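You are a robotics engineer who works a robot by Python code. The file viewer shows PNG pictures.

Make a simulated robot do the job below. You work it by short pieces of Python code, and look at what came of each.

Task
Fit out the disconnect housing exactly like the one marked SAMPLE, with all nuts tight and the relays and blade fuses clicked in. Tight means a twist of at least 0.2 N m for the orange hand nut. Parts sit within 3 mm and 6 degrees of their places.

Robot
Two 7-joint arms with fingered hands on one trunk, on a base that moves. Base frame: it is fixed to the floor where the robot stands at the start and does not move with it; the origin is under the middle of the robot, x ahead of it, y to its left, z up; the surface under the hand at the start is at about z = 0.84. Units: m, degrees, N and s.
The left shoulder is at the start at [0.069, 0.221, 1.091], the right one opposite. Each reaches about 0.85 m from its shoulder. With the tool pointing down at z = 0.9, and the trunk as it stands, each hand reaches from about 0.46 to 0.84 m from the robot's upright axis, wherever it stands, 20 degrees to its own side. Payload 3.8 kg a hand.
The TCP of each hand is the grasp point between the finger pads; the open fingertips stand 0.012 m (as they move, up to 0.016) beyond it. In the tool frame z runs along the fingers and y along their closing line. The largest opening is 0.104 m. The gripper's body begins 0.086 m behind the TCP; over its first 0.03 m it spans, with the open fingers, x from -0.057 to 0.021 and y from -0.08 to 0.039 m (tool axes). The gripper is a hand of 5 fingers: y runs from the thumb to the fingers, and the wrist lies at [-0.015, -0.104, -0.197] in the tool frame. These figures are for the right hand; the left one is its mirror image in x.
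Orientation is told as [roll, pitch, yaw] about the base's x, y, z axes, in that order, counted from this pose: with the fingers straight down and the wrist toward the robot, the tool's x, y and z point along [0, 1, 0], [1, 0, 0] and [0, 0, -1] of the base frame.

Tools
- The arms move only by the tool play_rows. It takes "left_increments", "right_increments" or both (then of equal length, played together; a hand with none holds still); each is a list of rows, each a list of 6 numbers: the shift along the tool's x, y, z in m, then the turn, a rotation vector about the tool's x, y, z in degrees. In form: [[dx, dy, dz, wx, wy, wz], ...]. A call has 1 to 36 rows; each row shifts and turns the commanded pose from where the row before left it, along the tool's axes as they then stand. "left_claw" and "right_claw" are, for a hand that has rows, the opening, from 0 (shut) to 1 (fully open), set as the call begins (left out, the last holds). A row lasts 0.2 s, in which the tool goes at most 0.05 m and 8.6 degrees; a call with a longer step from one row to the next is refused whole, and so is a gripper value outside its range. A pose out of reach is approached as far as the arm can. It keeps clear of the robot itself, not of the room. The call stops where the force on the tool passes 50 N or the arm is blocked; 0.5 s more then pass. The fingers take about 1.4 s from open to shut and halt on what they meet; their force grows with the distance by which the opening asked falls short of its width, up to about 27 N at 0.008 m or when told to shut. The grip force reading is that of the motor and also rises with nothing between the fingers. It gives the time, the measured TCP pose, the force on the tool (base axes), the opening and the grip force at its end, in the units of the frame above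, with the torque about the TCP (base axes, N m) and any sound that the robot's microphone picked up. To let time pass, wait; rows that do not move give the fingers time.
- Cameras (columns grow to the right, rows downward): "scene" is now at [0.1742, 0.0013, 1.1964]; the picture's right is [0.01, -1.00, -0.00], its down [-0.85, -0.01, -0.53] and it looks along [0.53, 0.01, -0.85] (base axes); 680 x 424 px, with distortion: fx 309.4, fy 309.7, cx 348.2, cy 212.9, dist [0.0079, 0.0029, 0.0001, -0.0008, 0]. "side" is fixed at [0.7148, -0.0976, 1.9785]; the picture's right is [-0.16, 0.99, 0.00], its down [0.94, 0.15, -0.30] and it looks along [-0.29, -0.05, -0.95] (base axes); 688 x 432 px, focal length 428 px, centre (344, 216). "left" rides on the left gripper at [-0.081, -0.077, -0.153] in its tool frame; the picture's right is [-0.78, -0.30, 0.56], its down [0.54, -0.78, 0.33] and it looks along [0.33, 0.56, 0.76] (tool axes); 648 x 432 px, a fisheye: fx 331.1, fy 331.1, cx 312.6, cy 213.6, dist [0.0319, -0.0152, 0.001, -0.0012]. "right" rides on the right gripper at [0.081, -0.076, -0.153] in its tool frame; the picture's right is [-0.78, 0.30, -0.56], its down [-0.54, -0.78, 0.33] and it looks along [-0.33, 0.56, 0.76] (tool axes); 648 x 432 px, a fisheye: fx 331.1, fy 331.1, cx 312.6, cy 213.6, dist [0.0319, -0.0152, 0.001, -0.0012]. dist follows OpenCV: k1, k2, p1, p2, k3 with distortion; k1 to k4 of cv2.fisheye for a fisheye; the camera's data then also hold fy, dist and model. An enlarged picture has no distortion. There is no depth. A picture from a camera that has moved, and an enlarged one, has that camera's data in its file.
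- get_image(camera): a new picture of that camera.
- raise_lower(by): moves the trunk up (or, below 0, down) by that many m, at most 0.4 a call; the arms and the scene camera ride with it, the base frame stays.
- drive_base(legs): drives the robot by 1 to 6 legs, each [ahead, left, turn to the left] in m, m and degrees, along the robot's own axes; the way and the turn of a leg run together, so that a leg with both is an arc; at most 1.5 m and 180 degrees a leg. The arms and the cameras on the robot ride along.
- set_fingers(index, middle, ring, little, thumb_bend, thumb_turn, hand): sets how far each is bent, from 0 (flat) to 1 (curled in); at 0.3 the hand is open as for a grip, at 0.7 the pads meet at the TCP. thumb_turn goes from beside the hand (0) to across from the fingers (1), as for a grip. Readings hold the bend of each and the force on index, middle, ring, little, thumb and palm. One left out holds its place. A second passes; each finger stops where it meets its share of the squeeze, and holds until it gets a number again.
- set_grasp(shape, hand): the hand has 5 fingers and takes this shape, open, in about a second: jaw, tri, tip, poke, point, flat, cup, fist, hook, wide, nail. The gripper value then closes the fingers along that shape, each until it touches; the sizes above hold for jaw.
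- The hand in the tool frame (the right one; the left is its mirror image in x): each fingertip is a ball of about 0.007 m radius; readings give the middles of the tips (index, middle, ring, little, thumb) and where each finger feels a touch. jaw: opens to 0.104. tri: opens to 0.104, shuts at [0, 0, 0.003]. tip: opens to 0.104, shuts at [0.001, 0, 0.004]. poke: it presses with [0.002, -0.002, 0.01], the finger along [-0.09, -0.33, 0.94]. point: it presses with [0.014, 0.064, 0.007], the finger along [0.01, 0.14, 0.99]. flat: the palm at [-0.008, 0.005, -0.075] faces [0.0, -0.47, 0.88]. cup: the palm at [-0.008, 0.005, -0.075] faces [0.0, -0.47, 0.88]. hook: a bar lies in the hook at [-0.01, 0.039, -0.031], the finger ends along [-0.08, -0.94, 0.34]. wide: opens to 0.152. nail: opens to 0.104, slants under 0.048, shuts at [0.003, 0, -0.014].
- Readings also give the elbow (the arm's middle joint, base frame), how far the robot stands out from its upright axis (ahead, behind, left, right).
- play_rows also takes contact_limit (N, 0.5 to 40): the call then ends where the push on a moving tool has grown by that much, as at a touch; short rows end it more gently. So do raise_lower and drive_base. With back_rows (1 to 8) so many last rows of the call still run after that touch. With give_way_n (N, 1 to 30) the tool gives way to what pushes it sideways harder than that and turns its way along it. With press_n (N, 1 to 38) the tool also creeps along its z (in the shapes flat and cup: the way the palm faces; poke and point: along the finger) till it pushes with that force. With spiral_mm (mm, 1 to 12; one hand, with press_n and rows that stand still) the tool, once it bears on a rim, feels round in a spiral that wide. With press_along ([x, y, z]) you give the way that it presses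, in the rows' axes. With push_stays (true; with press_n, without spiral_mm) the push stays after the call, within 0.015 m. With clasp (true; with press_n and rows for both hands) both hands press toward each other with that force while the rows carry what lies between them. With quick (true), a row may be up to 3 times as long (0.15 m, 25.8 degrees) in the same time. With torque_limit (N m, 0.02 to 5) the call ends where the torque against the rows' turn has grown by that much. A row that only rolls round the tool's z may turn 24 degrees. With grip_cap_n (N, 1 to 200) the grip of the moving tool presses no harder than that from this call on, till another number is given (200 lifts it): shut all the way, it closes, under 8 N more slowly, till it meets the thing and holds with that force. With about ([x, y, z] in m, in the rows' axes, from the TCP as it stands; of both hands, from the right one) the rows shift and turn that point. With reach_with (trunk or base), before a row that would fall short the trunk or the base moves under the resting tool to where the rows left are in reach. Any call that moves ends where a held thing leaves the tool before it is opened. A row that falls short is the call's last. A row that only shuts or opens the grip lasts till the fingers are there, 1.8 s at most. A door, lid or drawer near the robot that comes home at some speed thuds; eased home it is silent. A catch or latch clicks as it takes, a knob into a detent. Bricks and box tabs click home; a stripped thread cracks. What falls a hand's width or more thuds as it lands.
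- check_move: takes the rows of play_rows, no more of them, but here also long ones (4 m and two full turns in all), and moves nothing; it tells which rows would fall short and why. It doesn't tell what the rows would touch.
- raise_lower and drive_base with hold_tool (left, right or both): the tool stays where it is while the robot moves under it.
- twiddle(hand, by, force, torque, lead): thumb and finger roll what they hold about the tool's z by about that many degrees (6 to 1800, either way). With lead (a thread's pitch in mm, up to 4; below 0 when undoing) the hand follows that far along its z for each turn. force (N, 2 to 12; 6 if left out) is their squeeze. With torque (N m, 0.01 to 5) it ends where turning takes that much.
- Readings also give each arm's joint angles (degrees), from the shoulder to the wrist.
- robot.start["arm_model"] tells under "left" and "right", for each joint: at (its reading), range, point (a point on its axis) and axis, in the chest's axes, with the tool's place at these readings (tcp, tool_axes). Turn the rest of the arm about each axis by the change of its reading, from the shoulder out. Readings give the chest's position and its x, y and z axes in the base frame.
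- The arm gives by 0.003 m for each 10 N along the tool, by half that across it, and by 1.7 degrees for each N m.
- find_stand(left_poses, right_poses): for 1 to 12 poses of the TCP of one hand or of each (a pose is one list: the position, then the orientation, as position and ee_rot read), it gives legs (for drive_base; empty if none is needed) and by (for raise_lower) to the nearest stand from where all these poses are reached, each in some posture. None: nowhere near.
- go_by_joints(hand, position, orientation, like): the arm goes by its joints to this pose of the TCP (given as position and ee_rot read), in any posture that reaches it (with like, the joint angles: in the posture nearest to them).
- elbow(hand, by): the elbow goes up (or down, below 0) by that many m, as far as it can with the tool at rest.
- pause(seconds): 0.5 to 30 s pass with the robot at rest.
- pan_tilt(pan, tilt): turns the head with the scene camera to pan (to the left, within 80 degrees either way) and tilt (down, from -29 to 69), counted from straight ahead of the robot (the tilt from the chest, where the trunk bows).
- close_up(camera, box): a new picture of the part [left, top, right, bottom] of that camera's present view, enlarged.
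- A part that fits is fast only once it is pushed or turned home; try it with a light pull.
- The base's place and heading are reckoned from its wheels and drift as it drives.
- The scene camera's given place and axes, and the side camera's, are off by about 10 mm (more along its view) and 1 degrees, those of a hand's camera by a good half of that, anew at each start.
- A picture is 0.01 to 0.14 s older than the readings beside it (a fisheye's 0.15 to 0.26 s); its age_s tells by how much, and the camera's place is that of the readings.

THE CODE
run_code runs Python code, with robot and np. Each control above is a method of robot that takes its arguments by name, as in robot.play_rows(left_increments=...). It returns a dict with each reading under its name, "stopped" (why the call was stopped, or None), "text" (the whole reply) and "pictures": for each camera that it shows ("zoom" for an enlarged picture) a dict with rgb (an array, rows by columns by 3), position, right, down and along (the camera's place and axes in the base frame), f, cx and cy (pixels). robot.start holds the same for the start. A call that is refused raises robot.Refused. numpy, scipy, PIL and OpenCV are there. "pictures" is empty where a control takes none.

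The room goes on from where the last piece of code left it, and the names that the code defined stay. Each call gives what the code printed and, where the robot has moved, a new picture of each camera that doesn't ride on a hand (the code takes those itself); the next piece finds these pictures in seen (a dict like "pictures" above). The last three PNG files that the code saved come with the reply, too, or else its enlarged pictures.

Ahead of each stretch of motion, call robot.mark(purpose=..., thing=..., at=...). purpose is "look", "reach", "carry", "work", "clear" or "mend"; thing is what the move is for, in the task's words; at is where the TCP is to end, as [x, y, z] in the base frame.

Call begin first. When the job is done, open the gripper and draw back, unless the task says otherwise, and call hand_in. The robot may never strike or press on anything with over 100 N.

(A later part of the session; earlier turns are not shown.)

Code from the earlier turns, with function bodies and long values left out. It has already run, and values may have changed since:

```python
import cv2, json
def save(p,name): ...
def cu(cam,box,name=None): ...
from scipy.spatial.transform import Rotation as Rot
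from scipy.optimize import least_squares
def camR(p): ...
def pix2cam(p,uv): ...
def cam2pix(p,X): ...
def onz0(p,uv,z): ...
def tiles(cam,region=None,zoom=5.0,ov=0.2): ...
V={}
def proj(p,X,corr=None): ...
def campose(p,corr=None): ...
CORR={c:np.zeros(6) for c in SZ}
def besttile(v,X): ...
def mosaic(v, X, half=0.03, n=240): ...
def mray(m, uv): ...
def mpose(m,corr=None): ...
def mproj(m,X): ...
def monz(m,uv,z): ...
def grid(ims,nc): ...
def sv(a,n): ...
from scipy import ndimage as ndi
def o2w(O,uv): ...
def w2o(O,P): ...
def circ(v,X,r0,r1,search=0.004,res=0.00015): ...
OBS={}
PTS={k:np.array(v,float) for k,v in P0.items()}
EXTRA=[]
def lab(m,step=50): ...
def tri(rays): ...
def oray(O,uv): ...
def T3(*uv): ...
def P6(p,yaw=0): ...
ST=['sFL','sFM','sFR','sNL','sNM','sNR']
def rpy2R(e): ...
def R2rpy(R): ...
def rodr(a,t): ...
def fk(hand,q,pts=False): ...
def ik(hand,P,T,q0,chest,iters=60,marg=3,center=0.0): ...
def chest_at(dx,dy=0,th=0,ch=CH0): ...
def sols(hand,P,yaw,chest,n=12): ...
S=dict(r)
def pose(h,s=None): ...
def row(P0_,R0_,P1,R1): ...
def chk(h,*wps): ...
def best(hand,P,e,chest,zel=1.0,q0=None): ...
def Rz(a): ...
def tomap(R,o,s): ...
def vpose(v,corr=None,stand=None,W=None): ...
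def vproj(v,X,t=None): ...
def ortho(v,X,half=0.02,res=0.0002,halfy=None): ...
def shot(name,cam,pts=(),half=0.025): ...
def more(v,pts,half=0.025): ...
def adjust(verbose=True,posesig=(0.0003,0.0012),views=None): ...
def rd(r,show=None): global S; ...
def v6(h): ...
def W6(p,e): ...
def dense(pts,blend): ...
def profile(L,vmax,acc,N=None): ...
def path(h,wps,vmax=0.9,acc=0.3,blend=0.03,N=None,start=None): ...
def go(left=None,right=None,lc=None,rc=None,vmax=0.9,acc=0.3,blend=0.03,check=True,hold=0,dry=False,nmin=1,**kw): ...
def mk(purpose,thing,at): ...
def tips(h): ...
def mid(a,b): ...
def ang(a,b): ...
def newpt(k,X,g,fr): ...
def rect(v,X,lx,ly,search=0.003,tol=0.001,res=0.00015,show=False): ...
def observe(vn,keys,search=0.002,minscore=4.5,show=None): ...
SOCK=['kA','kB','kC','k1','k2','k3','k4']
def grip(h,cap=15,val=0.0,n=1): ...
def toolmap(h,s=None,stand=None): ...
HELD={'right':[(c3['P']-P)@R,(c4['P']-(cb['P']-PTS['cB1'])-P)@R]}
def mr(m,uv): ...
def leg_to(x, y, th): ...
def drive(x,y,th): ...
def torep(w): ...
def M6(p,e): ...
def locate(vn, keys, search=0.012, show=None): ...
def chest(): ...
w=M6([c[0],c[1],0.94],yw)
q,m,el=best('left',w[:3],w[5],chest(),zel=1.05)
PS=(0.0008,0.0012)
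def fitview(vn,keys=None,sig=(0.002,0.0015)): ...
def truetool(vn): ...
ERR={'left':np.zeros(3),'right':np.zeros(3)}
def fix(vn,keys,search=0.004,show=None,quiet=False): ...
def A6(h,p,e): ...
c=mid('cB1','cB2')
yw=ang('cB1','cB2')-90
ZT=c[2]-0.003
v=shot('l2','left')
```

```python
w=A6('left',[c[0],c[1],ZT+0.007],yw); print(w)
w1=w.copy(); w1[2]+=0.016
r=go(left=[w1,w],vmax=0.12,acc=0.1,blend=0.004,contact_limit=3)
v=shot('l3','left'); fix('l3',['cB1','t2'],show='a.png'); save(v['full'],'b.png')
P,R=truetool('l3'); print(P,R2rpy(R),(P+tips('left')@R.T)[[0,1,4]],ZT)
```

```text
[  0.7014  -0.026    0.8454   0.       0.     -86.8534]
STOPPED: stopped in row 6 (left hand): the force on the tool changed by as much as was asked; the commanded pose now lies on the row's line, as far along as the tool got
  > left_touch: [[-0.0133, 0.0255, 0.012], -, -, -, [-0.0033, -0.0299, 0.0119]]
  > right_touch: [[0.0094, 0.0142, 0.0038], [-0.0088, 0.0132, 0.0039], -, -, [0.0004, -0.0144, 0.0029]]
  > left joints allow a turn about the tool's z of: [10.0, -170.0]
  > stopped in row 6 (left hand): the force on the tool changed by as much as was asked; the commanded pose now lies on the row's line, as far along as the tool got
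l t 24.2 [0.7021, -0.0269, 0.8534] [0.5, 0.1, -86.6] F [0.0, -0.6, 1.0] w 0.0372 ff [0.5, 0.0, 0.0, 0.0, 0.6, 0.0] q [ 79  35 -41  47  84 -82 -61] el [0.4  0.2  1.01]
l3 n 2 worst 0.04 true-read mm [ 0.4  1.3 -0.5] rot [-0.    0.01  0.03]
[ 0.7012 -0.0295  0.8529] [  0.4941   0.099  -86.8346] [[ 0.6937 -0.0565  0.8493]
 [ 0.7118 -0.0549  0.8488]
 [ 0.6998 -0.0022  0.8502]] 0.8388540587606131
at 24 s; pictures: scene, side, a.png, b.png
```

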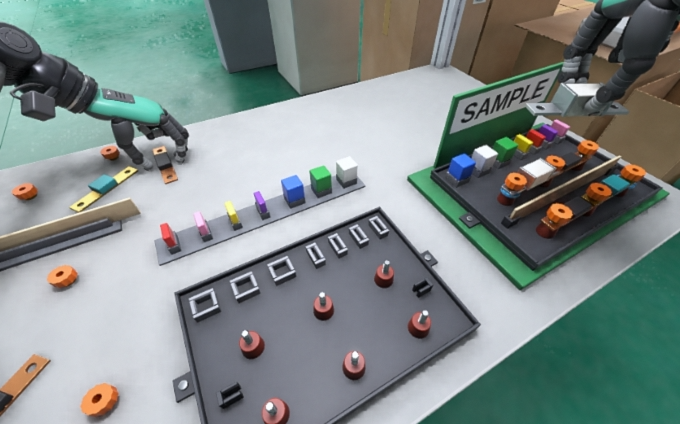

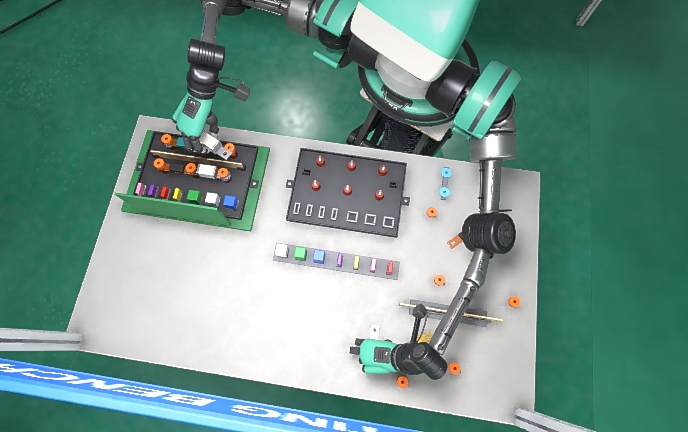

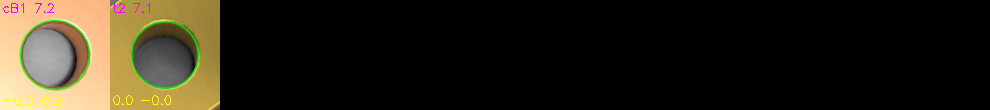

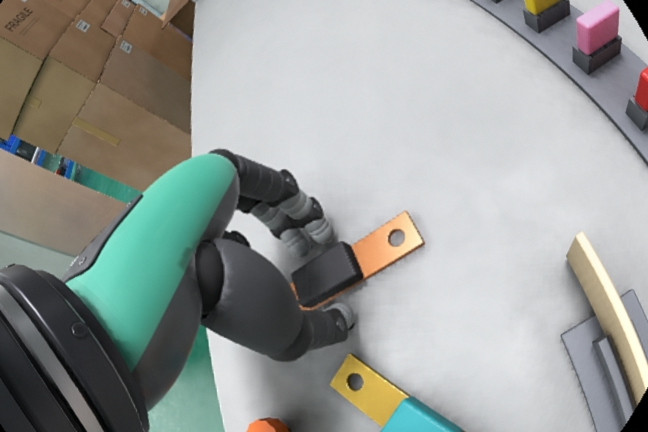

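```python
EXTRA.append(lambda P,C,G:[(G['link']-0.8442)/0.0004])
for k in list(OBS):
    if k[0]=='l2': OBS.pop(k)
adjust(posesig=PS)
grip('left',15)
v=shot('l4','left',['cB1'],0.03); fix('l4',['t2']); c1=circ(v,PTS['cB1'],0.0047,0.0053,0.004); print(c1['P']-PTS['cB1'],c1['score'],c1['r'])
save(v['full'],'a.png')
v2=shot('scene6','scene',['cB1','cB2','t1','sFL','sFR','kA'],0.012); observe('scene6',['t1','sFL','sFR','kA']); fitview('scene6')
cs=[circ(v2,PTS[k],0.0047,0.0053,0.004) for k in('cB1','cB2')]; print([(c_['P']-PTS[k],c_['score']) for c_,k in zip(cs,('cB1','cB2'))])
v3=shot('side2','side',['cB1','cB2'],0.03); cs3=[circ(v3,PTS[k],0.0047,0.0053,0.004) for k in('cB1','cB2')]; print([(c_['P']-PTS[k],c_['score']) for c_,k in zip(cs3,('cB1','cB2'))])
sv(grid([c1['im']]+[c_['im'] for c_ in cs+cs3],5),'b.png')
```

```text
scene [-2.2 -8.3 -8.1] [ 0.04 -0.48 -0.23] +- [0.8 0.7 0.7]
side [-1.3 -2.6 -3.9] [-0.09 -0.06  0.21] +- [1.5 1.4 1.5]
left [-3.5  3.2 -1.1] [ 0.48 -0.31  0.55] +- [1.  1.  0.9]
right [-4.4 -7.  -1.1] [-0.01  0.34 -0.4 ] +- [0.8 0.9 0.8]
{'link': 0.8441, 'nut': 0.8584, 'scr': 0.8479, 'sock': 0.8634, 'stud': 0.8924, 'w': 0.8524} stands {1: (np.float64(-1.0), np.float64(-0.3), np.float64(-0.25))}
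rms mm 0.063 worst [(('scene1', 'k4'), 0.15), (('l1', 'kC'), 0.15), (('l1', 't1'), 0.15), (('scene0', 'k4'), 0.14)] sig [1.  0.9 0.4]
view resid {'l1': (1.78, 0.07), 'l3': (0.6, 0.02), 'left0': (1.11, 0.06), 'r1': (0.75, 0.03), 'r2': (0.88, 0.02), 'right0': (0.79, 0.05), 'scene0': (0.37, 0.02), 'scene1': (0.31, 0.01), 'scene2': (0.2, 0.01), 'scene3': (0.12, 0.01), 'scene5': (0.87, 0.04), 'side0': (0.09, 0.01), 'side1': (0.05, 0.01)}
  > left_mean force: [-0.22, 0.74, 1.91]
  > left_touch: [[-0.0084, 0.0108, 0.0044], [0.0088, 0.0114, 0.0039], -, -, [-0.0035, -0.0256, 0.0134]]
  > right_mean force: [-0.1, -0.02, -1.14]
  > right_touch: [[0.0085, 0.0138, 0.004], [-0.0087, 0.014, 0.0036], -, -, [0.0004, -0.0137, 0.0023]]
  > left joints allow a turn about the tool's z of: [10.0, -170.0]
l t 24.9 [0.7023, -0.0259, 0.8527] [0.5, 0.2, -86.6] F [-0.2, -0.1, 2.4] w 0.0222 ff [0.3, 0.3, 0.0, 0.0, 2.0, 0.0] q [ 79  35 -41  47  84 -82 -61] el [0.4  0.2  1.01]
[[-0.0086, 0.0181, 0.0039], [0.0088, 0.0181, 0.0039], [-0.0004, -0.0218, 0.0038]] 0.0
l4 n 1 worst 0.00 true-read mm [0.3 0.2 0.2] rot [ 0. -0.  0.]
[0.0001 0.0004 0.    ] 7.297348604288124 0.0051503088766250964
[(array([0.    , 0.0003, 0.    ]), np.float64(6.8223812746024395)), (array([0.    , 0.0004, 0.    ]), np.float64(6.978444920050243))]
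[(array([0.0002, 0.0009, 0.    ]), np.float64(6.891347782164214)), (array([ 0.0041, -0.0018,  0.    ]), np.float64(1.2747427477134345))]
at 25 s; pictures: scene, side, a.png, b.png
```

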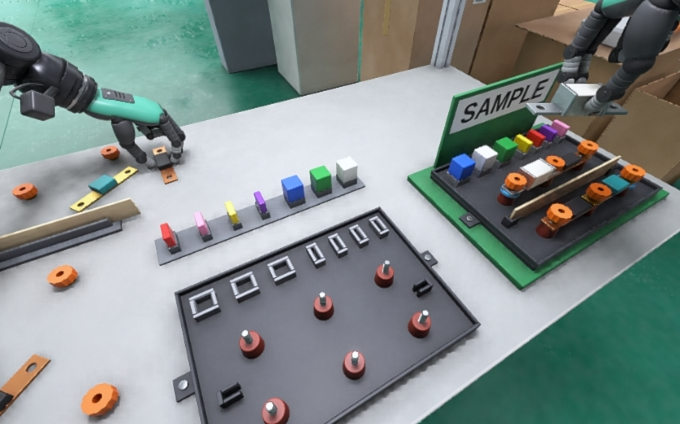

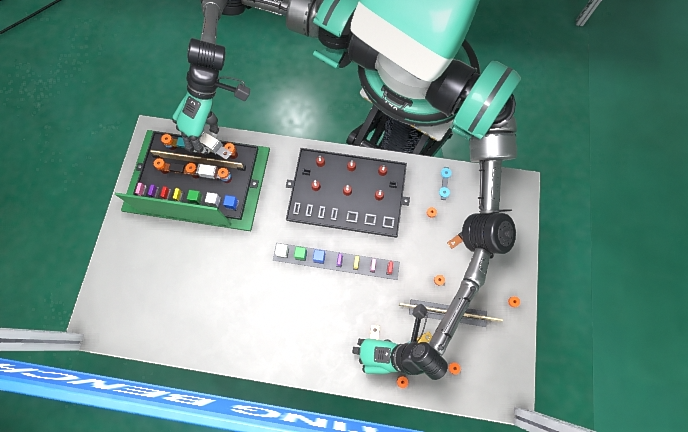

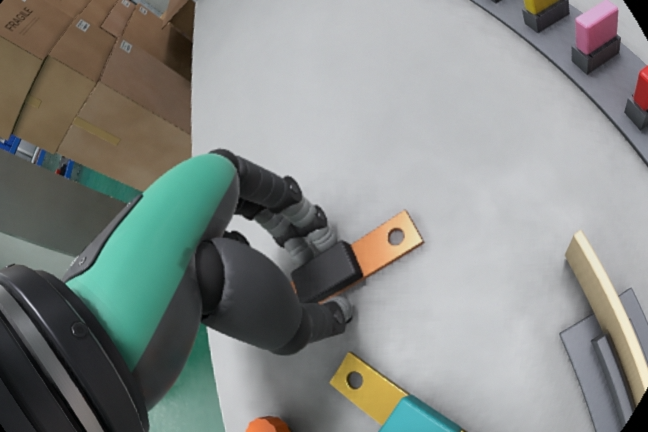

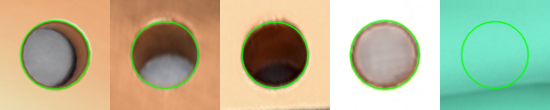

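```python
rd(robot.play_rows(left_increments=[[0,0,-0.0015,0,0,0],[0]*6,[0]*6,[0]*6],left_claw=0,grip_cap_n=15),['left']); print(tips('left')[[0,1,4]],S['left_gripper_force'])
```

```text
> left_mean force: [0.06, -0.27, -0.54]
  > left_touch: [[-0.0079, 0.0105, 0.0041], [0.009, 0.0098, 0.0035], -, -, [-0.0001, -0.0125, 0.003]]
  > right_mean force: [-0.05, -0.12, -0.93]
  > right_touch: [[0.009, 0.0149, 0.0035], [-0.009, 0.0137, 0.0045], -, -, [0.0008, -0.0138, 0.0025]]
  > left joints allow a turn about the tool's z of: [10.0, -170.0]
l t 26.9 [0.7019, -0.0266, 0.8545] [0.5, 0.1, -86.6] F [-0.8, -0.2, -0.9] w 0.0169 ff [7.6, 6.4, 0.0, 0.1, 13.9, 0.0] q [ 79  35 -41  48  84 -82 -61] el [0.4  0.2  1.01]
[[-0.0082  0.0147  0.0037]
 [ 0.0078  0.0152  0.0041]
 [ 0.0005 -0.0174  0.0036]] 14.8
at 27 s; pictures: scene, side
```

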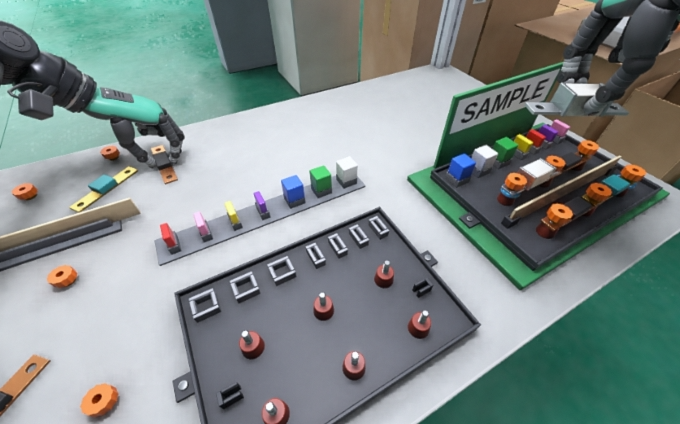

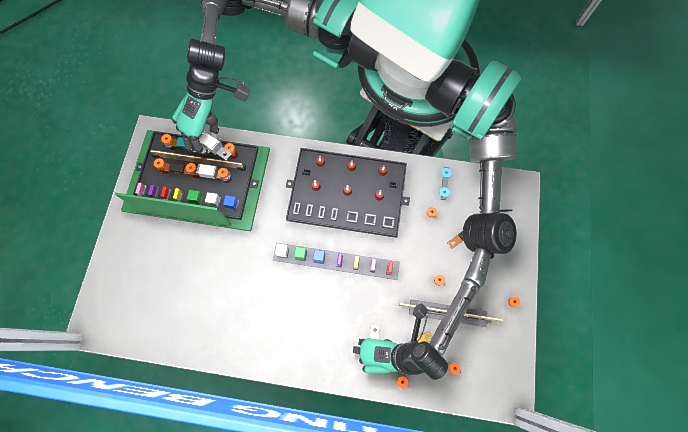

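```python
v=shot('l4','left',['cB1',c+[0,0,0.005]],0.03); fix('l4',['t2']); c1=circ(v,PTS['cB1'],0.0047,0.0053,0.004); print(c1['P']-PTS['cB1'],c1['score'],c1['r'])
for k in list(OBS):
    if k[0]=='scene6': OBS.pop(k)
v2=shot('scene6','scene',['cB1','cB2','t1','sFL','sFR','kA'],0.012); observe('scene6',['t1','sFL','sFR','kA']); fitview('scene6')
cs=[circ(v2,PTS[k],0.0047,0.0053,0.004) for k in('cB1','cB2')]; print([(c_['P']-PTS[k],c_['score']) for c_,k in zip(cs,('cB1','cB2'))])
P,R=truetool('l4'); HELD['left']=[(c1['P']-P)@R,(c1['P']+cs[1]['P']-cs[0]['P']-P)@R]; print(HELD)
ops=[('w1',[.192,.11,.855],-90),('w2',[.252,.11,.855],-90),('cA',[.362,.18,.855],44),('nutA',[.19,.224,.855],-70),('nutB',[.317,.08,.855],0),('nutC',[.5,.118,.855],0),('nutD',[.528,.315,.855],10),('div',[.581,.15,.875],0),
('NL',[.217,-.07,.89],0),('NLM',[.217,-.114,.89],0),('NR',[.217,-.25,.89],0),('FL',[.292,-.07,.89],0),('FR',[.292,-.25,.89],0)]
opr=[('FLM',[.292,-.114,.89],0),('sA',[.366,-.034,.88],0),('f4',[.366,-.289,.88],0),('red',[.49,-.015,.88],0),('relW',[.49,-.304,.88],0),('NMR',[.217,-.205,.89],0)]
for b in [(-0.18,-0.12,0),(-0.2,-0.08,0),(-0.2,-0.04,-10),(-0.2,0.0,-20),(-0.22,-0.05,-10)]:
    ch=chest_at(*b); print(b,'L',[(n,int(best('left',P_,y,ch)[1])) for n,P_,y in ops],'\n    R',[(n,int(best('right',P_,y,ch)[1])) for n,P_,y in opr])
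```

```text
l4 n 1 worst 0.00 true-read mm [0.4 0.1 0.2] rot [ 0. -0.  0.]
[-0.0006 -0.0003  0.    ] 7.112773078426202 0.005192606429462098
[(array([0.0006, 0.0003, 0.    ]), np.float64(6.864606740363094)), (array([0.0046, 0.0019, 0.    ]), np.float64(6.377430606682623))]
{'right': [array([0.0438, 0.0005, 0.0153]), array([-0.0462, -0.0018,  0.0151])], 'left': [array([-0.047 , -0.001 ,  0.0102]), array([ 0.047 , -0.0019,  0.011 ])]}
(-0.18, -0.12, 0) L [('w1', 18), ('w2', 31), ('cA', 23), ('nutA', 23), ('nutB', 15), ('nutC', 45), ('nutD', 50), ('div', 45), ('NL', 4), ('NLM', 10), ('NR', 24), ('FL', 18), ('FR', 24)] 
    R [('FLM', 24), ('sA', 24), ('f4', 26), ('red', 17), ('relW', 38), ('NMR', 0)]
(-0.2, -0.08, 0) L [('w1', 20), ('w2', 34), ('cA', 24), ('nutA', 22), ('nutB', 20), ('nutC', 44), ('nutD', 50), ('div', 33), ('NL', 13), ('NLM', 19), ('NR', 18), ('FL', 24), ('FR', 19)] 
    R [('FLM', 23), ('sA', 24), ('f4', 31), ('red', 22), ('relW', 41), ('NMR', 1)]
(-0.2, -0.04, -10) L [('w1', 11), ('w2', 24), ('cA', 26), ('nutA', 12), ('nutB', 13), ('nutC', 41), ('nutD', 47), ('div', 45), ('NL', 10), ('NLM', 18), ('NR', 21), ('FL', 23), ('FR', 24)] 
    R [('FLM', 24), ('sA', 26), ('f4', 38), ('red', 10), ('relW', 43), ('NMR', 7)]
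(-0.2, 0.0, -20) L [('w1', 4), ('w2', 16), ('cA', 19), ('nutA', 4), ('nutB', 8), ('nutC', 38), ('nutD', 44), ('div', 41), ('NL', 9), ('NLM', 17), ('NR', -13), ('FL', 19), ('FR', 24)] 
    R [('FLM', 27), ('sA', 24), ('f4', 41), ('red', -35), ('relW', 28), ('NMR', 15)]
(-0.22, -0.05, -10) L [('w1', 16), ('w2', 29), ('cA', 24), ('nutA', 17), ('nutB', 17), ('nutC', 43), ('nutD', 48), ('div', 46), ('NL', 12), ('NLM', 19), ('NR', 24), ('FL', 24), ('FR', 24)] 
    R [('FLM', 24), ('sA', 26), ('f4', 38), ('red', -15), ('relW', 40), ('NMR', 12)]
at 27 s; pictures: 340_zoom.png, 341_zoom.png, 342_zoom.png
```

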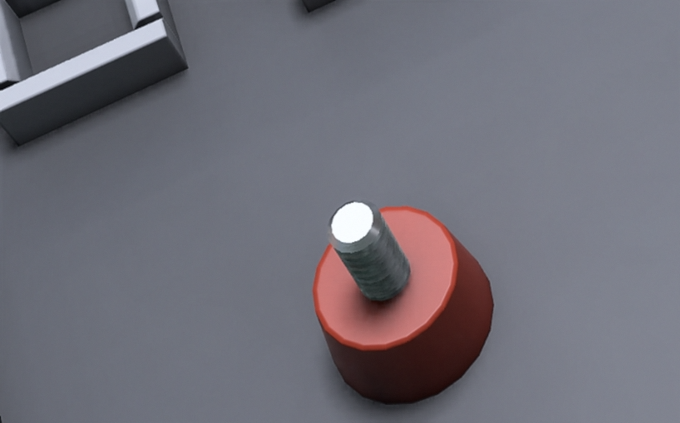

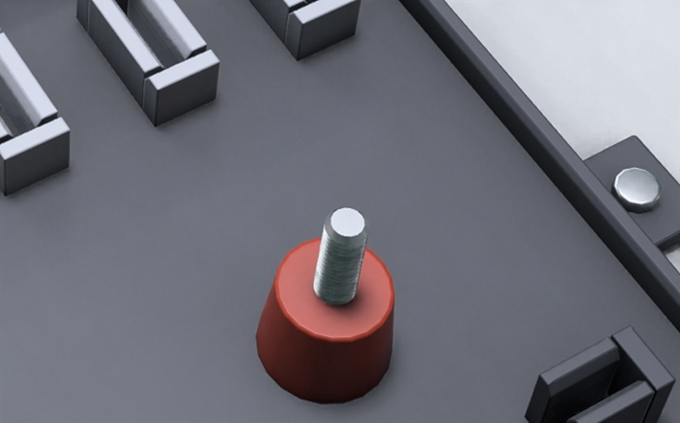

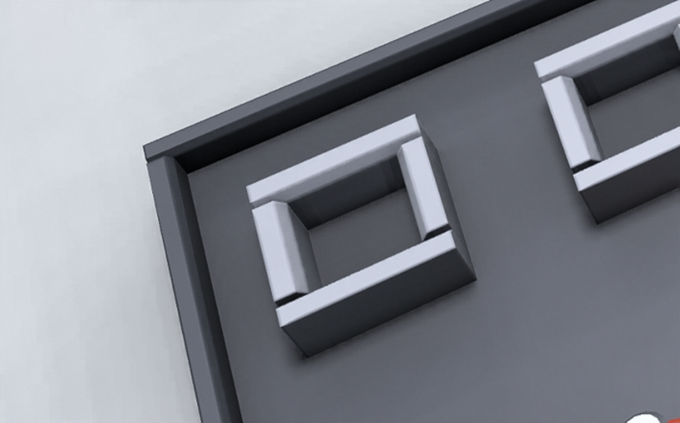

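```python
def vray(vn,c_): R,o=vpose(V[vn]); return (o,R@c_['ray'])
def atdist(ray,X,L,guess):
    o,d=ray; b=(o-X)@d; disc=b*b-((o-X)@(o-X)-L*L); ts=[-b+s*np.sqrt(max(disc,0)) for s in(1,-1)]
    return min([o+t*d for t in ts],key=lambda p:np.linalg.norm(p-guess))
X1,e=tri([vray('l4',c1),vray('scene6',cs[0])]); X2=atdist(vray('scene6',cs[1]),X1,0.09,PTS['cB2']); print(X1,e,X2)
HELD['left']=[(X1-P)@R,(X2-P)@R]; print(HELD)
mk('carry','copper link',[0.292,-0.204,0.885])
p=v6('left')
go(left=[W6(p[:3]+[0,0,0.06],p[3:]),W6(p[:3]+[-0.07,0,0.11],-55)],blend=0.04)
drive(-0.205,-0.09,0)
print(S['left_position'],S['left_ee_rot'],S['right_position'])
shot('scene7','scene'); locate('scene7',['sFL','sFM','sFR','sNL','sNM','sNR','kA','kC','k4','scL','w1','w2','nutB'],show='a.png')
```

```text
[ 0.6541 -0.031   0.8451] [np.float64(0.0), np.float64(0.0)] [ 0.7439 -0.0254  0.8474]
{'right': [array([0.0438, 0.0005, 0.0153]), array([-0.0462, -0.0018,  0.0151])], 'left': [array([-0.0472, -0.0015,  0.0092]), array([ 0.0428, -0.0021,  0.0076])]}
  > left_touch: [[-0.0084, 0.0104, 0.0048], [0.009, 0.0101, 0.0043], -, -, [-0.0004, -0.0136, 0.003]]
  > right_touch: [[0.009, 0.0136, 0.0044], [-0.0085, 0.0149, 0.0047], -, -, [0.0012, -0.014, 0.0028]]
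  > left joints allow a turn about the tool's z of: [80.0, -160.0]
l t 28.7 [0.6318, -0.0261, 0.9636] [-0.1, 0.4, -55.3] F [-0.5, -0.3, -1.2] w 0.0169 ff [7.6, 6.7, 0.0, 0.1, 14.2, 0.0] q [ 74  52 -39  91  74 -81  -3] el [0.38 0.28 1.02]
leg [-0.1495, -0.1138, 24.85]
  > left_touch: [[-0.0097, 0.0103, 0.0045], [0.0085, 0.0098, 0.0045], -, -, [0.0004, -0.0132, 0.0032]]
  > right_touch: [[0.0094, 0.014, 0.0041], [-0.0093, 0.0137, 0.0037], -, -, [-0.0002, -0.0141, 0.0029]]
31.0 [-0.2072, -0.0895, -0.1]
[0.4085, 0.1762, 0.9637] [-0.2, 0.0, -30.1] [0.2986, -0.3907, 1.0502]
stand 2 [-1.4 -0.1] -0.25 n 13 res mm [0.  0.  0.1 0.  0.1 0.1 0.  0.  0.  0.  0.  0.1 0.1 0.1 0.  0.1 0.2 0.1 0.  0.1 0.  0.  0.  0.  0.  0. ]
at 31 s; pictures: scene, side, a.png
```

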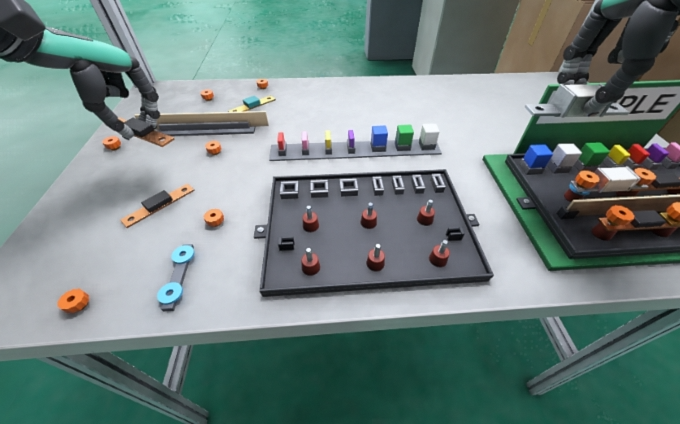

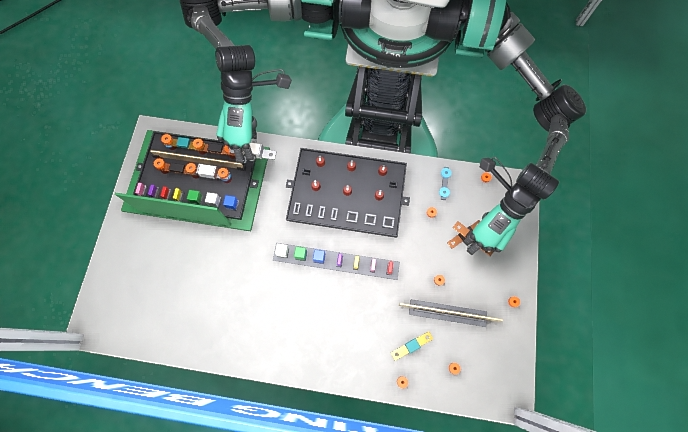

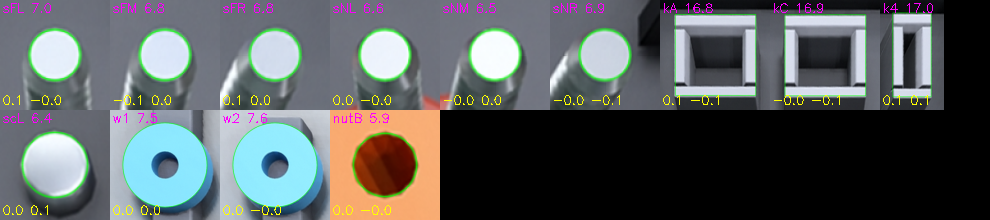

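```python
for k in ['FL','FM','NL','NM']:
    rays=[]
    for vn in ['scene0','right0','scene7','side0']:
        c_=circ(V[vn],PTS['s'+k]-[0,0,0.0213],0.009,0.0115,0.003)
        if c_ is not None and c_['score']>3.5: rays.append(vray(vn,c_)); rr=c_['r']
    print(k,*tri(rays),rr,PTS['s'+k])
def align(a,b):
    a=a/np.linalg.norm(a); b=b/np.linalg.norm(b); x=np.cross(a,b); s=np.linalg.norm(x)
    return Rot.from_rotvec(x/(s+1e-12)*np.arctan2(s,a@b)).as_matrix()
def linkpose(h,A,B,yaw=0):
    a,b=HELD[h]; R=rpy2R([0,0,yaw]); R=align(R@(b-a),B-A)@R
    return (A+B)/2-R@(a+b)/2,R2rpy(R)
up=lambda z:np.array([0,0,z])
Pp,e=linkpose('left',PTS['sFR']+up(0.018),PTS['sFM']+up(0.018)); print(Pp,e)
w=A6('left',Pp,e)
go(left=[M6(Pp+[0.02,0.08,0.05],-5),w],blend=0.06,hold=2,dry=True)
```

```text
FL [ 0.2929 -0.0685  0.8702] [np.float64(0.02), np.float64(0.05), np.float64(0.04), np.float64(0.06)] 0.010467430132331215 [ 0.2928 -0.0685  0.8924]
FM [ 0.2929 -0.1585  0.8704] [np.float64(0.09), np.float64(0.15), np.float64(0.06), np.float64(0.1)] 0.010446754049463177 [ 0.2927 -0.1584  0.8924]
NL [ 0.218  -0.0684  0.8701] [np.float64(0.2), np.float64(0.13), np.float64(0.12), np.float64(0.12)] 0.010622554436770997 [ 0.2177 -0.0684  0.8924]
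NM [ 0.218  -0.1584  0.8702] [np.float64(0.21), np.float64(0.25), np.float64(0.11), np.float64(0.04)] 0.010562427159976429 [ 0.2177 -0.1584  0.8924]
[ 0.2946 -0.2011  0.9187] [-0.9633 -0.0032 -0.4129]
13 rows every row is in reach
left fingertips at the last pose, as now bent (base frame): [[0.31, -0.208, 0.914], [0.311, -0.19, 0.913], [0.292, -0.173, 0.983], [0.291, -0.161, 0.987], [0.278, -0.199, 0.915]]
at 31 s; pictures: scene, side
```

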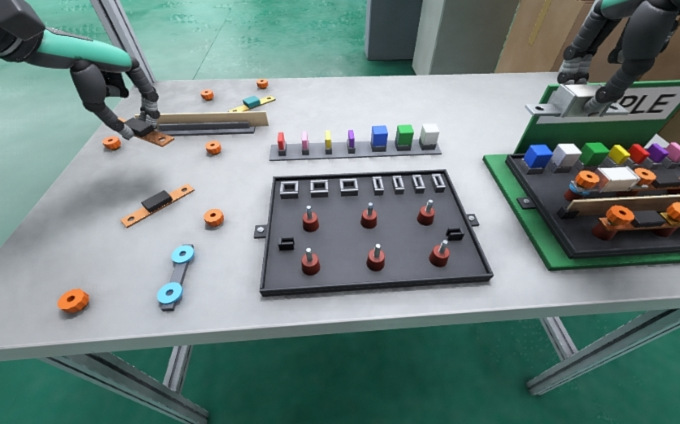

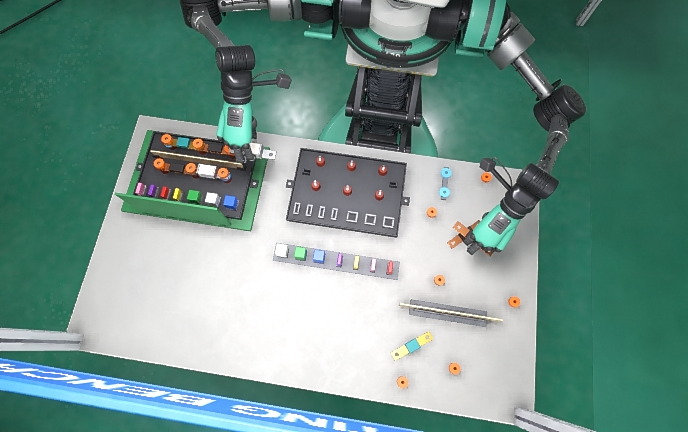

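```python
ZI=PTS['sFL'][2]-0.022
mk('carry','copper link',[Pp[0],Pp[1],ZI+0.012])
go(left=[M6(Pp+[0.02,0.08,0.05],-5),w],blend=0.06,hold=2)
HK=ST+SOCK+['scR','scL']
v=shot('l5','left'); fix('l5',HK,show='a.png'); save(v['full'],'b.png')
def holes(h,views,r=(0.0047,0.0053),search=0.004):
    P,R=truetool(views[0]); out={}; ims=[]
    for vn in views:
        Xs=[P+R@a for a in HELD[h]]; more(V[vn],Xs,0.015)
        for i,X in enumerate(Xs):
            c_=circ(V[vn],X,*r,search=search)
            if c_ is None: continue
            im=c_['im'].copy(); cv2.putText(im,'%s %d %.1f'%(vn,i,c_['score']),(2,12),0,0.4,(255,0,255),1); ims.append(im)
            if c_['score']>5: out[(vn,i)]=c_; print(vn,i,'off mm',((c_['P']-X)*1000).round(1)[:2],'r %.2f'%(c_['r']*1000))
    return out,ims
def headshot(name,keys):
    v=shot(name,'scene',keys,0.012); observe(name,keys,0.003); print(name,'n',sum(k[0]==name for k in OBS),'worst %.2f'%fitview(name),(v['W'][:3]*1000).round(1)); return v
headshot('scene8',['sNL','sFL','kA','scL','w1','w2','nutB','sNR','k4']); shot('side3','side')
o,ims=holes('left',['l5','scene8','side3']); sv(grid(ims,6),'c.png')
```

```text
> left_mean force: [0.1, 0.09, -1.32]
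  > left_touch: [[-0.0091, 0.0106, 0.0037], [0.0093, 0.0095, 0.0045], -, -, [-0.0015, -0.0127, 0.0031]]
  > right_mean force: [0.18, -0.24, -1.41]
  > right_touch: [[0.009, 0.0141, 0.0039], [-0.0089, 0.0145, 0.0035], -, -, [-0.0003, -0.0144, 0.003]]
  > left joints allow a turn about the tool's z of: [160.0, -80.0]
l t 34.1 [0.2964, -0.1989, 0.9176] [-1.0, 0.2, -0.3] F [0.2, -0.5, -0.6] w 0.0166 ff [7.8, 6.1, 0.0, 0.0, 14.0, 0.0] q [  90    7  -75   98   42 -100   80] el [0.15 0.14 1.04]
l5 n 7 worst 1.23 true-read mm [ 0.7 -0.2 -0.7] rot [ 0.29  0.32 -0.1 ]
scene8 n 9 worst 0.09 [-0.1 -0.   0.1]
l5 0 off mm [0.  0.5] r 5.15
scene8 0 off mm [ 2.  -0.5] r 5.03
scene8 1 off mm [-1.   0.4] r 5.05
side3 0 off mm [-0.7  0.6] r 5.09
at 34 s; pictures: scene, side, a.png, b.png, c.png
```

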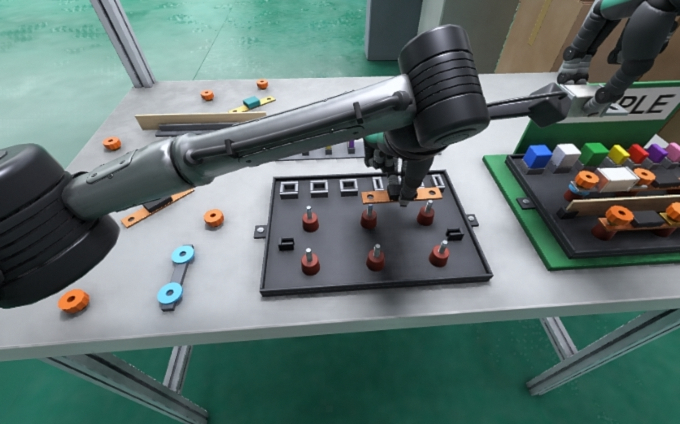

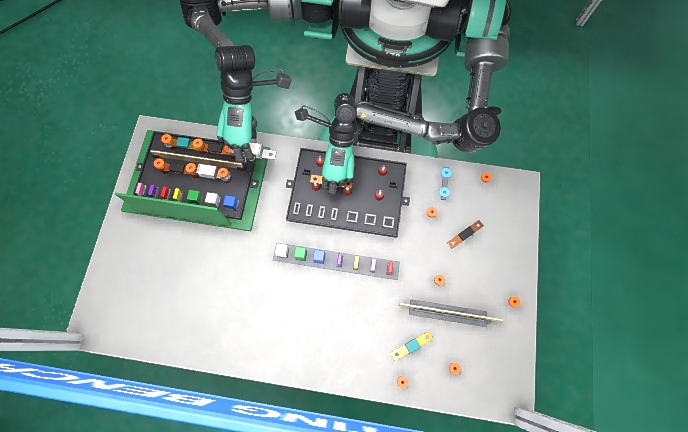

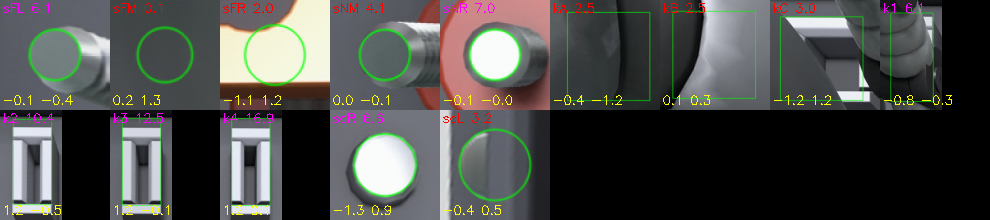

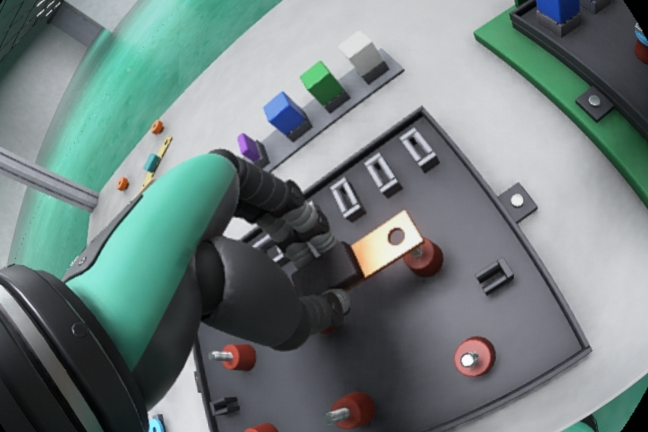

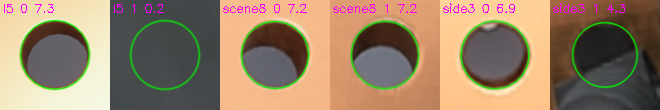

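```python
for k in list(OBS):
    if k[0]=='l5': OBS.pop(k)
fix('l5',['sFL','sNM','sNR','scR','sNL'],show='a.png')
O=ortho(V['l5'],PTS['k3'],0.03,0.00015,0.07); im=O['rgb'].copy()
for k in ['k2','k3','k4']:
    a=w2o(O,PTS[k]+[0.01635,0.0074,0]); b=w2o(O,PTS[k]-[0.01635,0.0074,0]); cv2.rectangle(im,tuple(int(x) for x in a),tuple(int(x) for x in b),(0,255,0),1)
sv(im,'b.png')
o,ims=holes('left',['l5','scene8','side3'])
print(tri([vray(vn,o[(vn,0)]) for vn in ['l5','scene8','side3']]),tri([vray(vn,o[(vn,0)]) for vn in ['scene8','side3']]))
```

```text
l5 n 3 worst 0.04 true-read mm [ 0.7 -0.1  0.4] rot [-0.03 -0.01 -0.05]
l5 0 off mm [0.  0.5] r 5.15
scene8 0 off mm [0.5 0.2] r 5.00
scene8 1 off mm [-1.8  0.6] r 5.04
side3 0 off mm [-0.2  0.8] r 5.08
(array([ 0.2927, -0.2471,  0.9101]), [np.float64(0.16), np.float64(0.17), np.float64(0.24)]) (array([ 0.2928, -0.247 ,  0.9103]), [np.float64(0.18), np.float64(0.18)])
at 34 s; pictures: a.png, b.png
```

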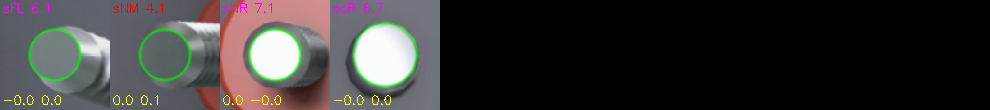

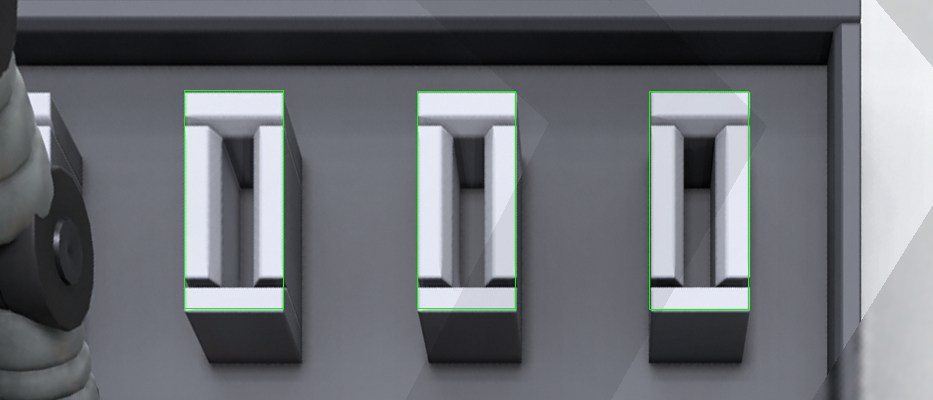

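```python
def sample(v,X):
    R,o=vpose(v); D=(X-o)@R; out=np.zeros((len(X),3),np.float32); bm=np.zeros(len(X))
    cand=[]
    for t in v['tiles']:
        u=cam2pix(t,D); H,W=t['rgb'].shape[:2]; m=(u[:,0]>2)&(u[:,0]<W-3)&(u[:,1]>2)&(u[:,1]<H-3)&(D[:,2]>0)
        if m.any(): cand.append((m.mean()+1e-6*t['f'],t,u,m))
    cand.sort(key=lambda c:-c[0])
    for _,t,u,m in cand:
        s=m&(bm==0)
        for k in range(3): out[s,k]=ndi.map_coordinates(t['rgb'][...,k].astype(np.float32),[u[s,1],u[s,0]],order=1)
        bm[s]=1
    return out,bm>0
def linkmodel(L=0.1135,Wd=0.0216,body=0.0205):
    pts=[];nr=[]
    for a in np.linspace(0,2*np.pi,24,endpoint=False):
        for s in(-1,1): pts.append([s*0.045+0.005*np.cos(a),0.005*np.sin(a),0]); nr.append([np.cos(a),np.sin(a),0])
    for x in np.arange(body+0.003,L/2-0.001,0.002):
        for s in(-1,1):
            for t in(-1,1): pts.append([s*x,t*Wd/2,0]); nr.append([0,t,0])
    for y in np.linspace(-0.009,0.009,10):
        for s in(-1,1): pts.append([s*L/2,y,0]); nr.append([s,0,0])
    return np.array(pts),np.array(nr)
def frame(A,B,roll=0):
    x=(B-A)/np.linalg.norm(B-A); y=np.cross([0,0,1],x); y/=np.linalg.norm(y); R=np.stack([x,y,np.cross(x,y)],1)
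    return (A+B)/2,R@rodr(np.array([1.,0,0]),roll)
def overlay(vn,c0,Rl,mdl,half=0.025,halfy=0.07,res=0.00015):
    O=ortho(V[vn],c0,half,res,halfy); im=O['rgb'].copy()
    for p in c0+mdl[0]@Rl.T:
        d=p-O['o']; q=O['o']+d*(c0[2]-O['o'][2])/d[2]; u=w2o(O,q); cv2.circle(im,(int(u[0]*16),int(u[1]*16)),20,(0,255,0),-1,cv2.LINE_AA,4)
    return im
P,R=truetool('l5'); A_,B_=[P+R@a for a in HELD['left']]; c0,Rl=frame(A_,B_); print(A_,B_)
for vn in ['l5','scene8','side3']: more(V[vn],[A_,B_],0.03)
LM=linkmodel()
sv(grid([overlay(vn,c0,Rl,LM) for vn in ['l5','scene8','side3']],1),'a.png')
```

```text
[ 0.2928 -0.2477  0.9097] [ 0.2931 -0.1577  0.9096]
at 34 s; pictures: a.png
```

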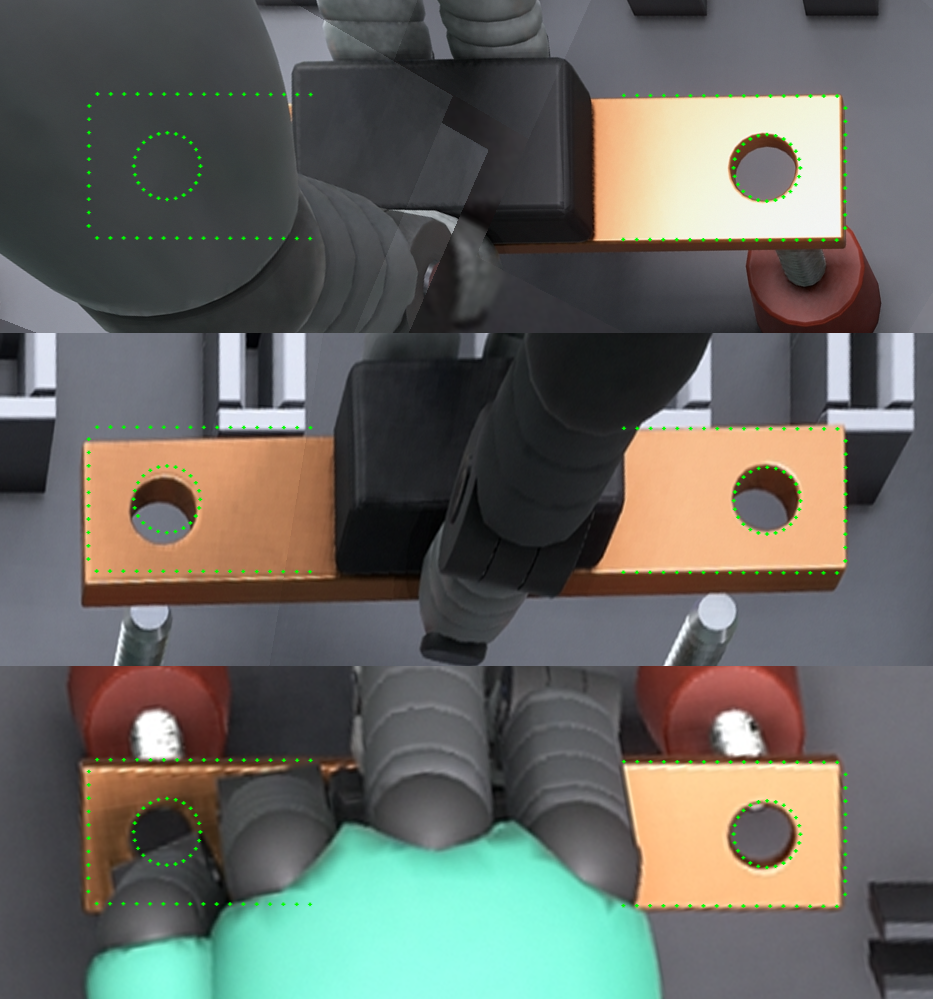

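```python
def edgefit(views,c0,Rl,mdl,ranges=(0.003,0.0012,0.0006,0.0004),prior=(0.003,0.04),thr=25,quiet=False):
    pts,nr=mdl; x=np.zeros(6)
    def T(x): return c0+x[:3],Rot.from_rotvec(x[3:]).as_matrix()@Rl
    for rg in ranges:
        c,Rm=T(x); X=c+pts@Rm.T; N=nr@Rm.T; ts=np.arange(-rg-0.0003,rg+0.00031,0.0001); M=[]
        for vn in views:
            v=V[vn]; I,ok=sample(v,(X[:,None]+ts[None,:,None]*N[:,None]).reshape(-1,3)); I=I.reshape(len(X),-1,3); ok=ok.reshape(len(X),-1).all(1)
            g=np.linalg.norm(I[:,4:]-I[:,:-4],axis=2); k=g.argmax(1); gm=g.max(1); ok&=(gm>thr)&(k>0)&(k<g.shape[1]-1)
            R_,o_=vpose(v)
            for i in np.where(ok)[0]:
                Q=X[i]+ts[2+k[i]]*N[i]; tg=np.cross(Rm[:,2] if abs(N[i]@Rm[:,2])<0.5 else Rm[:,1],N[i]); n=np.cross(Q-o_,tg); n/=np.linalg.norm(n); M.append((i,n,n@Q))
        ii=np.array([m[0] for m in M]); nn=np.array([m[1] for m in M]); dd=np.array([m[2] for m in M])
        def f(x):
            c,Rm=T(x); return np.r_[(((c+pts[ii]@Rm.T)*nn).sum(1)-dd)/0.00025,x[:3]/prior[0],x[3:]/prior[1]]
        s=least_squares(f,x,loss='cauchy',x_scale=0.001); x=s.x
    if not quiet: print('edges',len(M),'median mm %.2f'%(np.median(np.abs(s.fun[:-6]))*0.25),'shift',(x[:3]*1000).round(1),np.degrees(x[3:]).round(2))
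    return T(x)
LM=linkmodel(0.114,0.0218)
def relink(h,views,mdl=None,show='a.png'):
    mdl=mdl or LM
    P,R=truetool(views[0]); A_,B_=[P+R@a for a in HELD[h]]; c0,Rl=frame(A_,B_)
    for vn in views: more(V[vn],[A_,B_],0.028)
    c0,Rl=edgefit(views,c0,Rl,mdl); A_,B_=c0-0.045*Rl[:,0],c0+0.045*Rl[:,0]
    HELD[h]=[(A_-P)@R,(B_-P)@R]; print('holes',A_,B_,'roll',np.degrees(np.arcsin(Rl[2,1])).round(1),'in hand',HELD[h])
    if show: sv(grid([overlay(vn,c0,Rl,mdl,0.02,0.065,0.00018) for vn in views],1),show)
    return A_,B_
A_,B_=relink('left',['l5','scene8','side3']); print(A_-PTS['sFR'],B_-PTS['sFM'])
```

```text
edges 292 median mm 0.10 shift [-0.7  0.5  0. ] [-0.55  1.11  0.87]
holes [ 0.2928 -0.2471  0.9102] [ 0.2917 -0.1572  0.9092] roll 1.1 in hand [array([-0.0467, -0.0015,  0.0087]), array([ 0.0433, -0.0035,  0.008 ])]
[0.0001 0.0013 0.0178] [-0.001   0.0013  0.0169]
at 34 s; pictures: a.png
```

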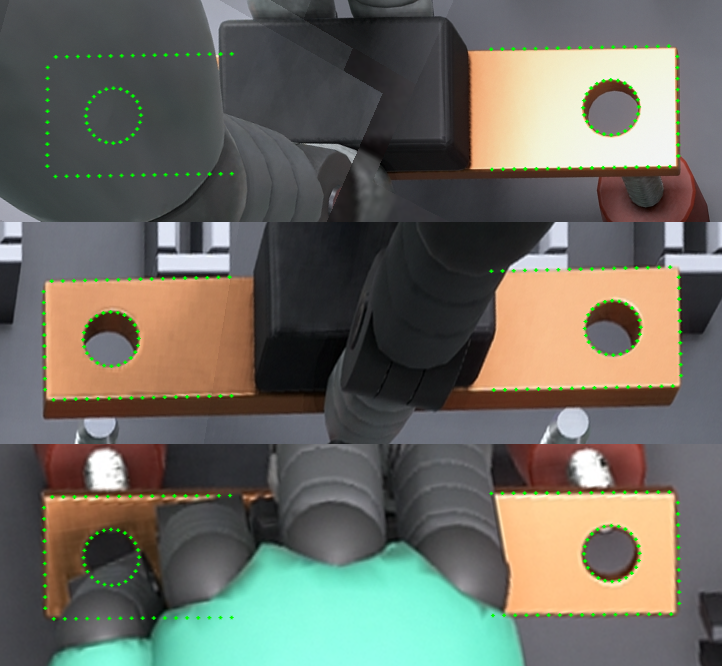

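```python
def true6(vn): P,R=truetool(vn); return np.r_[P,R2rpy(R)]
def rel(h,vn,wps,**kw):
    # waypoints given as true map poses; vn is a hand view taken at the present pose
    d=v6(h)-torep(true6(vn))
    return go(**{h:[torep(w)+d for w in wps]},**kw)
Pp,e=linkpose('left',PTS['sFR']+up(0.008),PTS['sFM']+up(0.008)); Pq=Pp+up(ZI+0.003-0.0015-(PTS['sFR'][2]+0.008)); print(Pp,e,Pq)
r=rel('left','l5',[W6(Pp,e),W6(Pq,e)],vmax=0.12,acc=0.06,blend=0.003,contact_limit=4)
v=shot('l6','left'); fix('l6',['sFL','sNM','sNR','scR','sFR']); print(true6('l6')); save(v['full'],'b.png')
headshot('scene9',['sNL','sFL','kA','scL','w1','w2','nutB','sNR']); shot('side4','side')
A_,B_=relink('left',['l6','scene9','side4']); print(A_-PTS['sFR'],B_-PTS['sFM'])
```

```text
[ 0.2953 -0.2017  0.9087] [-0.4168 -0.0044 -1.2887] [ 0.2953 -0.2017  0.8802]
  > left_touch: [[-0.0086, 0.0097, 0.004], [0.0094, 0.0102, 0.0049], -, -, [0.001, -0.0131, 0.0029]]
  > right_touch: [[0.0086, 0.0139, 0.0042], [-0.01, 0.014, 0.0046], -, -, [0.0002, -0.0136, 0.0034]]
  > left joints allow a turn about the tool's z of: [160.0, -80.0]
l t 36.1 [0.2956, -0.2006, 0.8813] [-0.3, -0.1, -0.8] F [1.2, -0.2, 2.2] w 0.0172 ff [8.6, 7.6, 0.0, 0.1, 15.0, 0.1] q [ 87   7 -78  98  39 -98  81] el [0.15 0.14 1.02]
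l6 n 3 worst 0.08 true-read mm [0.6 0.4 1.5] rot [-0.01  0.02 -0.08]
[ 0.2939 -0.2016  0.8828 -0.3069 -0.0827 -1.1231]
scene9 n 8 worst 1.14 [ 0.1 -0.4  0.3]
edges 226 median mm 0.16 shift [ 0.8 -0.1 -0.5] [-0.    0.88 -0.33]
holes [ 0.292  -0.2483  0.8738] [ 0.2923 -0.1583  0.874 ] roll 0.9 in hand [array([-0.0468, -0.001 ,  0.0092]), array([ 0.0432, -0.0025,  0.0086])]
[-0.0007  0.0001 -0.0186] [-0.0004  0.0001 -0.0184]
at 36 s; pictures: scene, side, b.png, a.png
```

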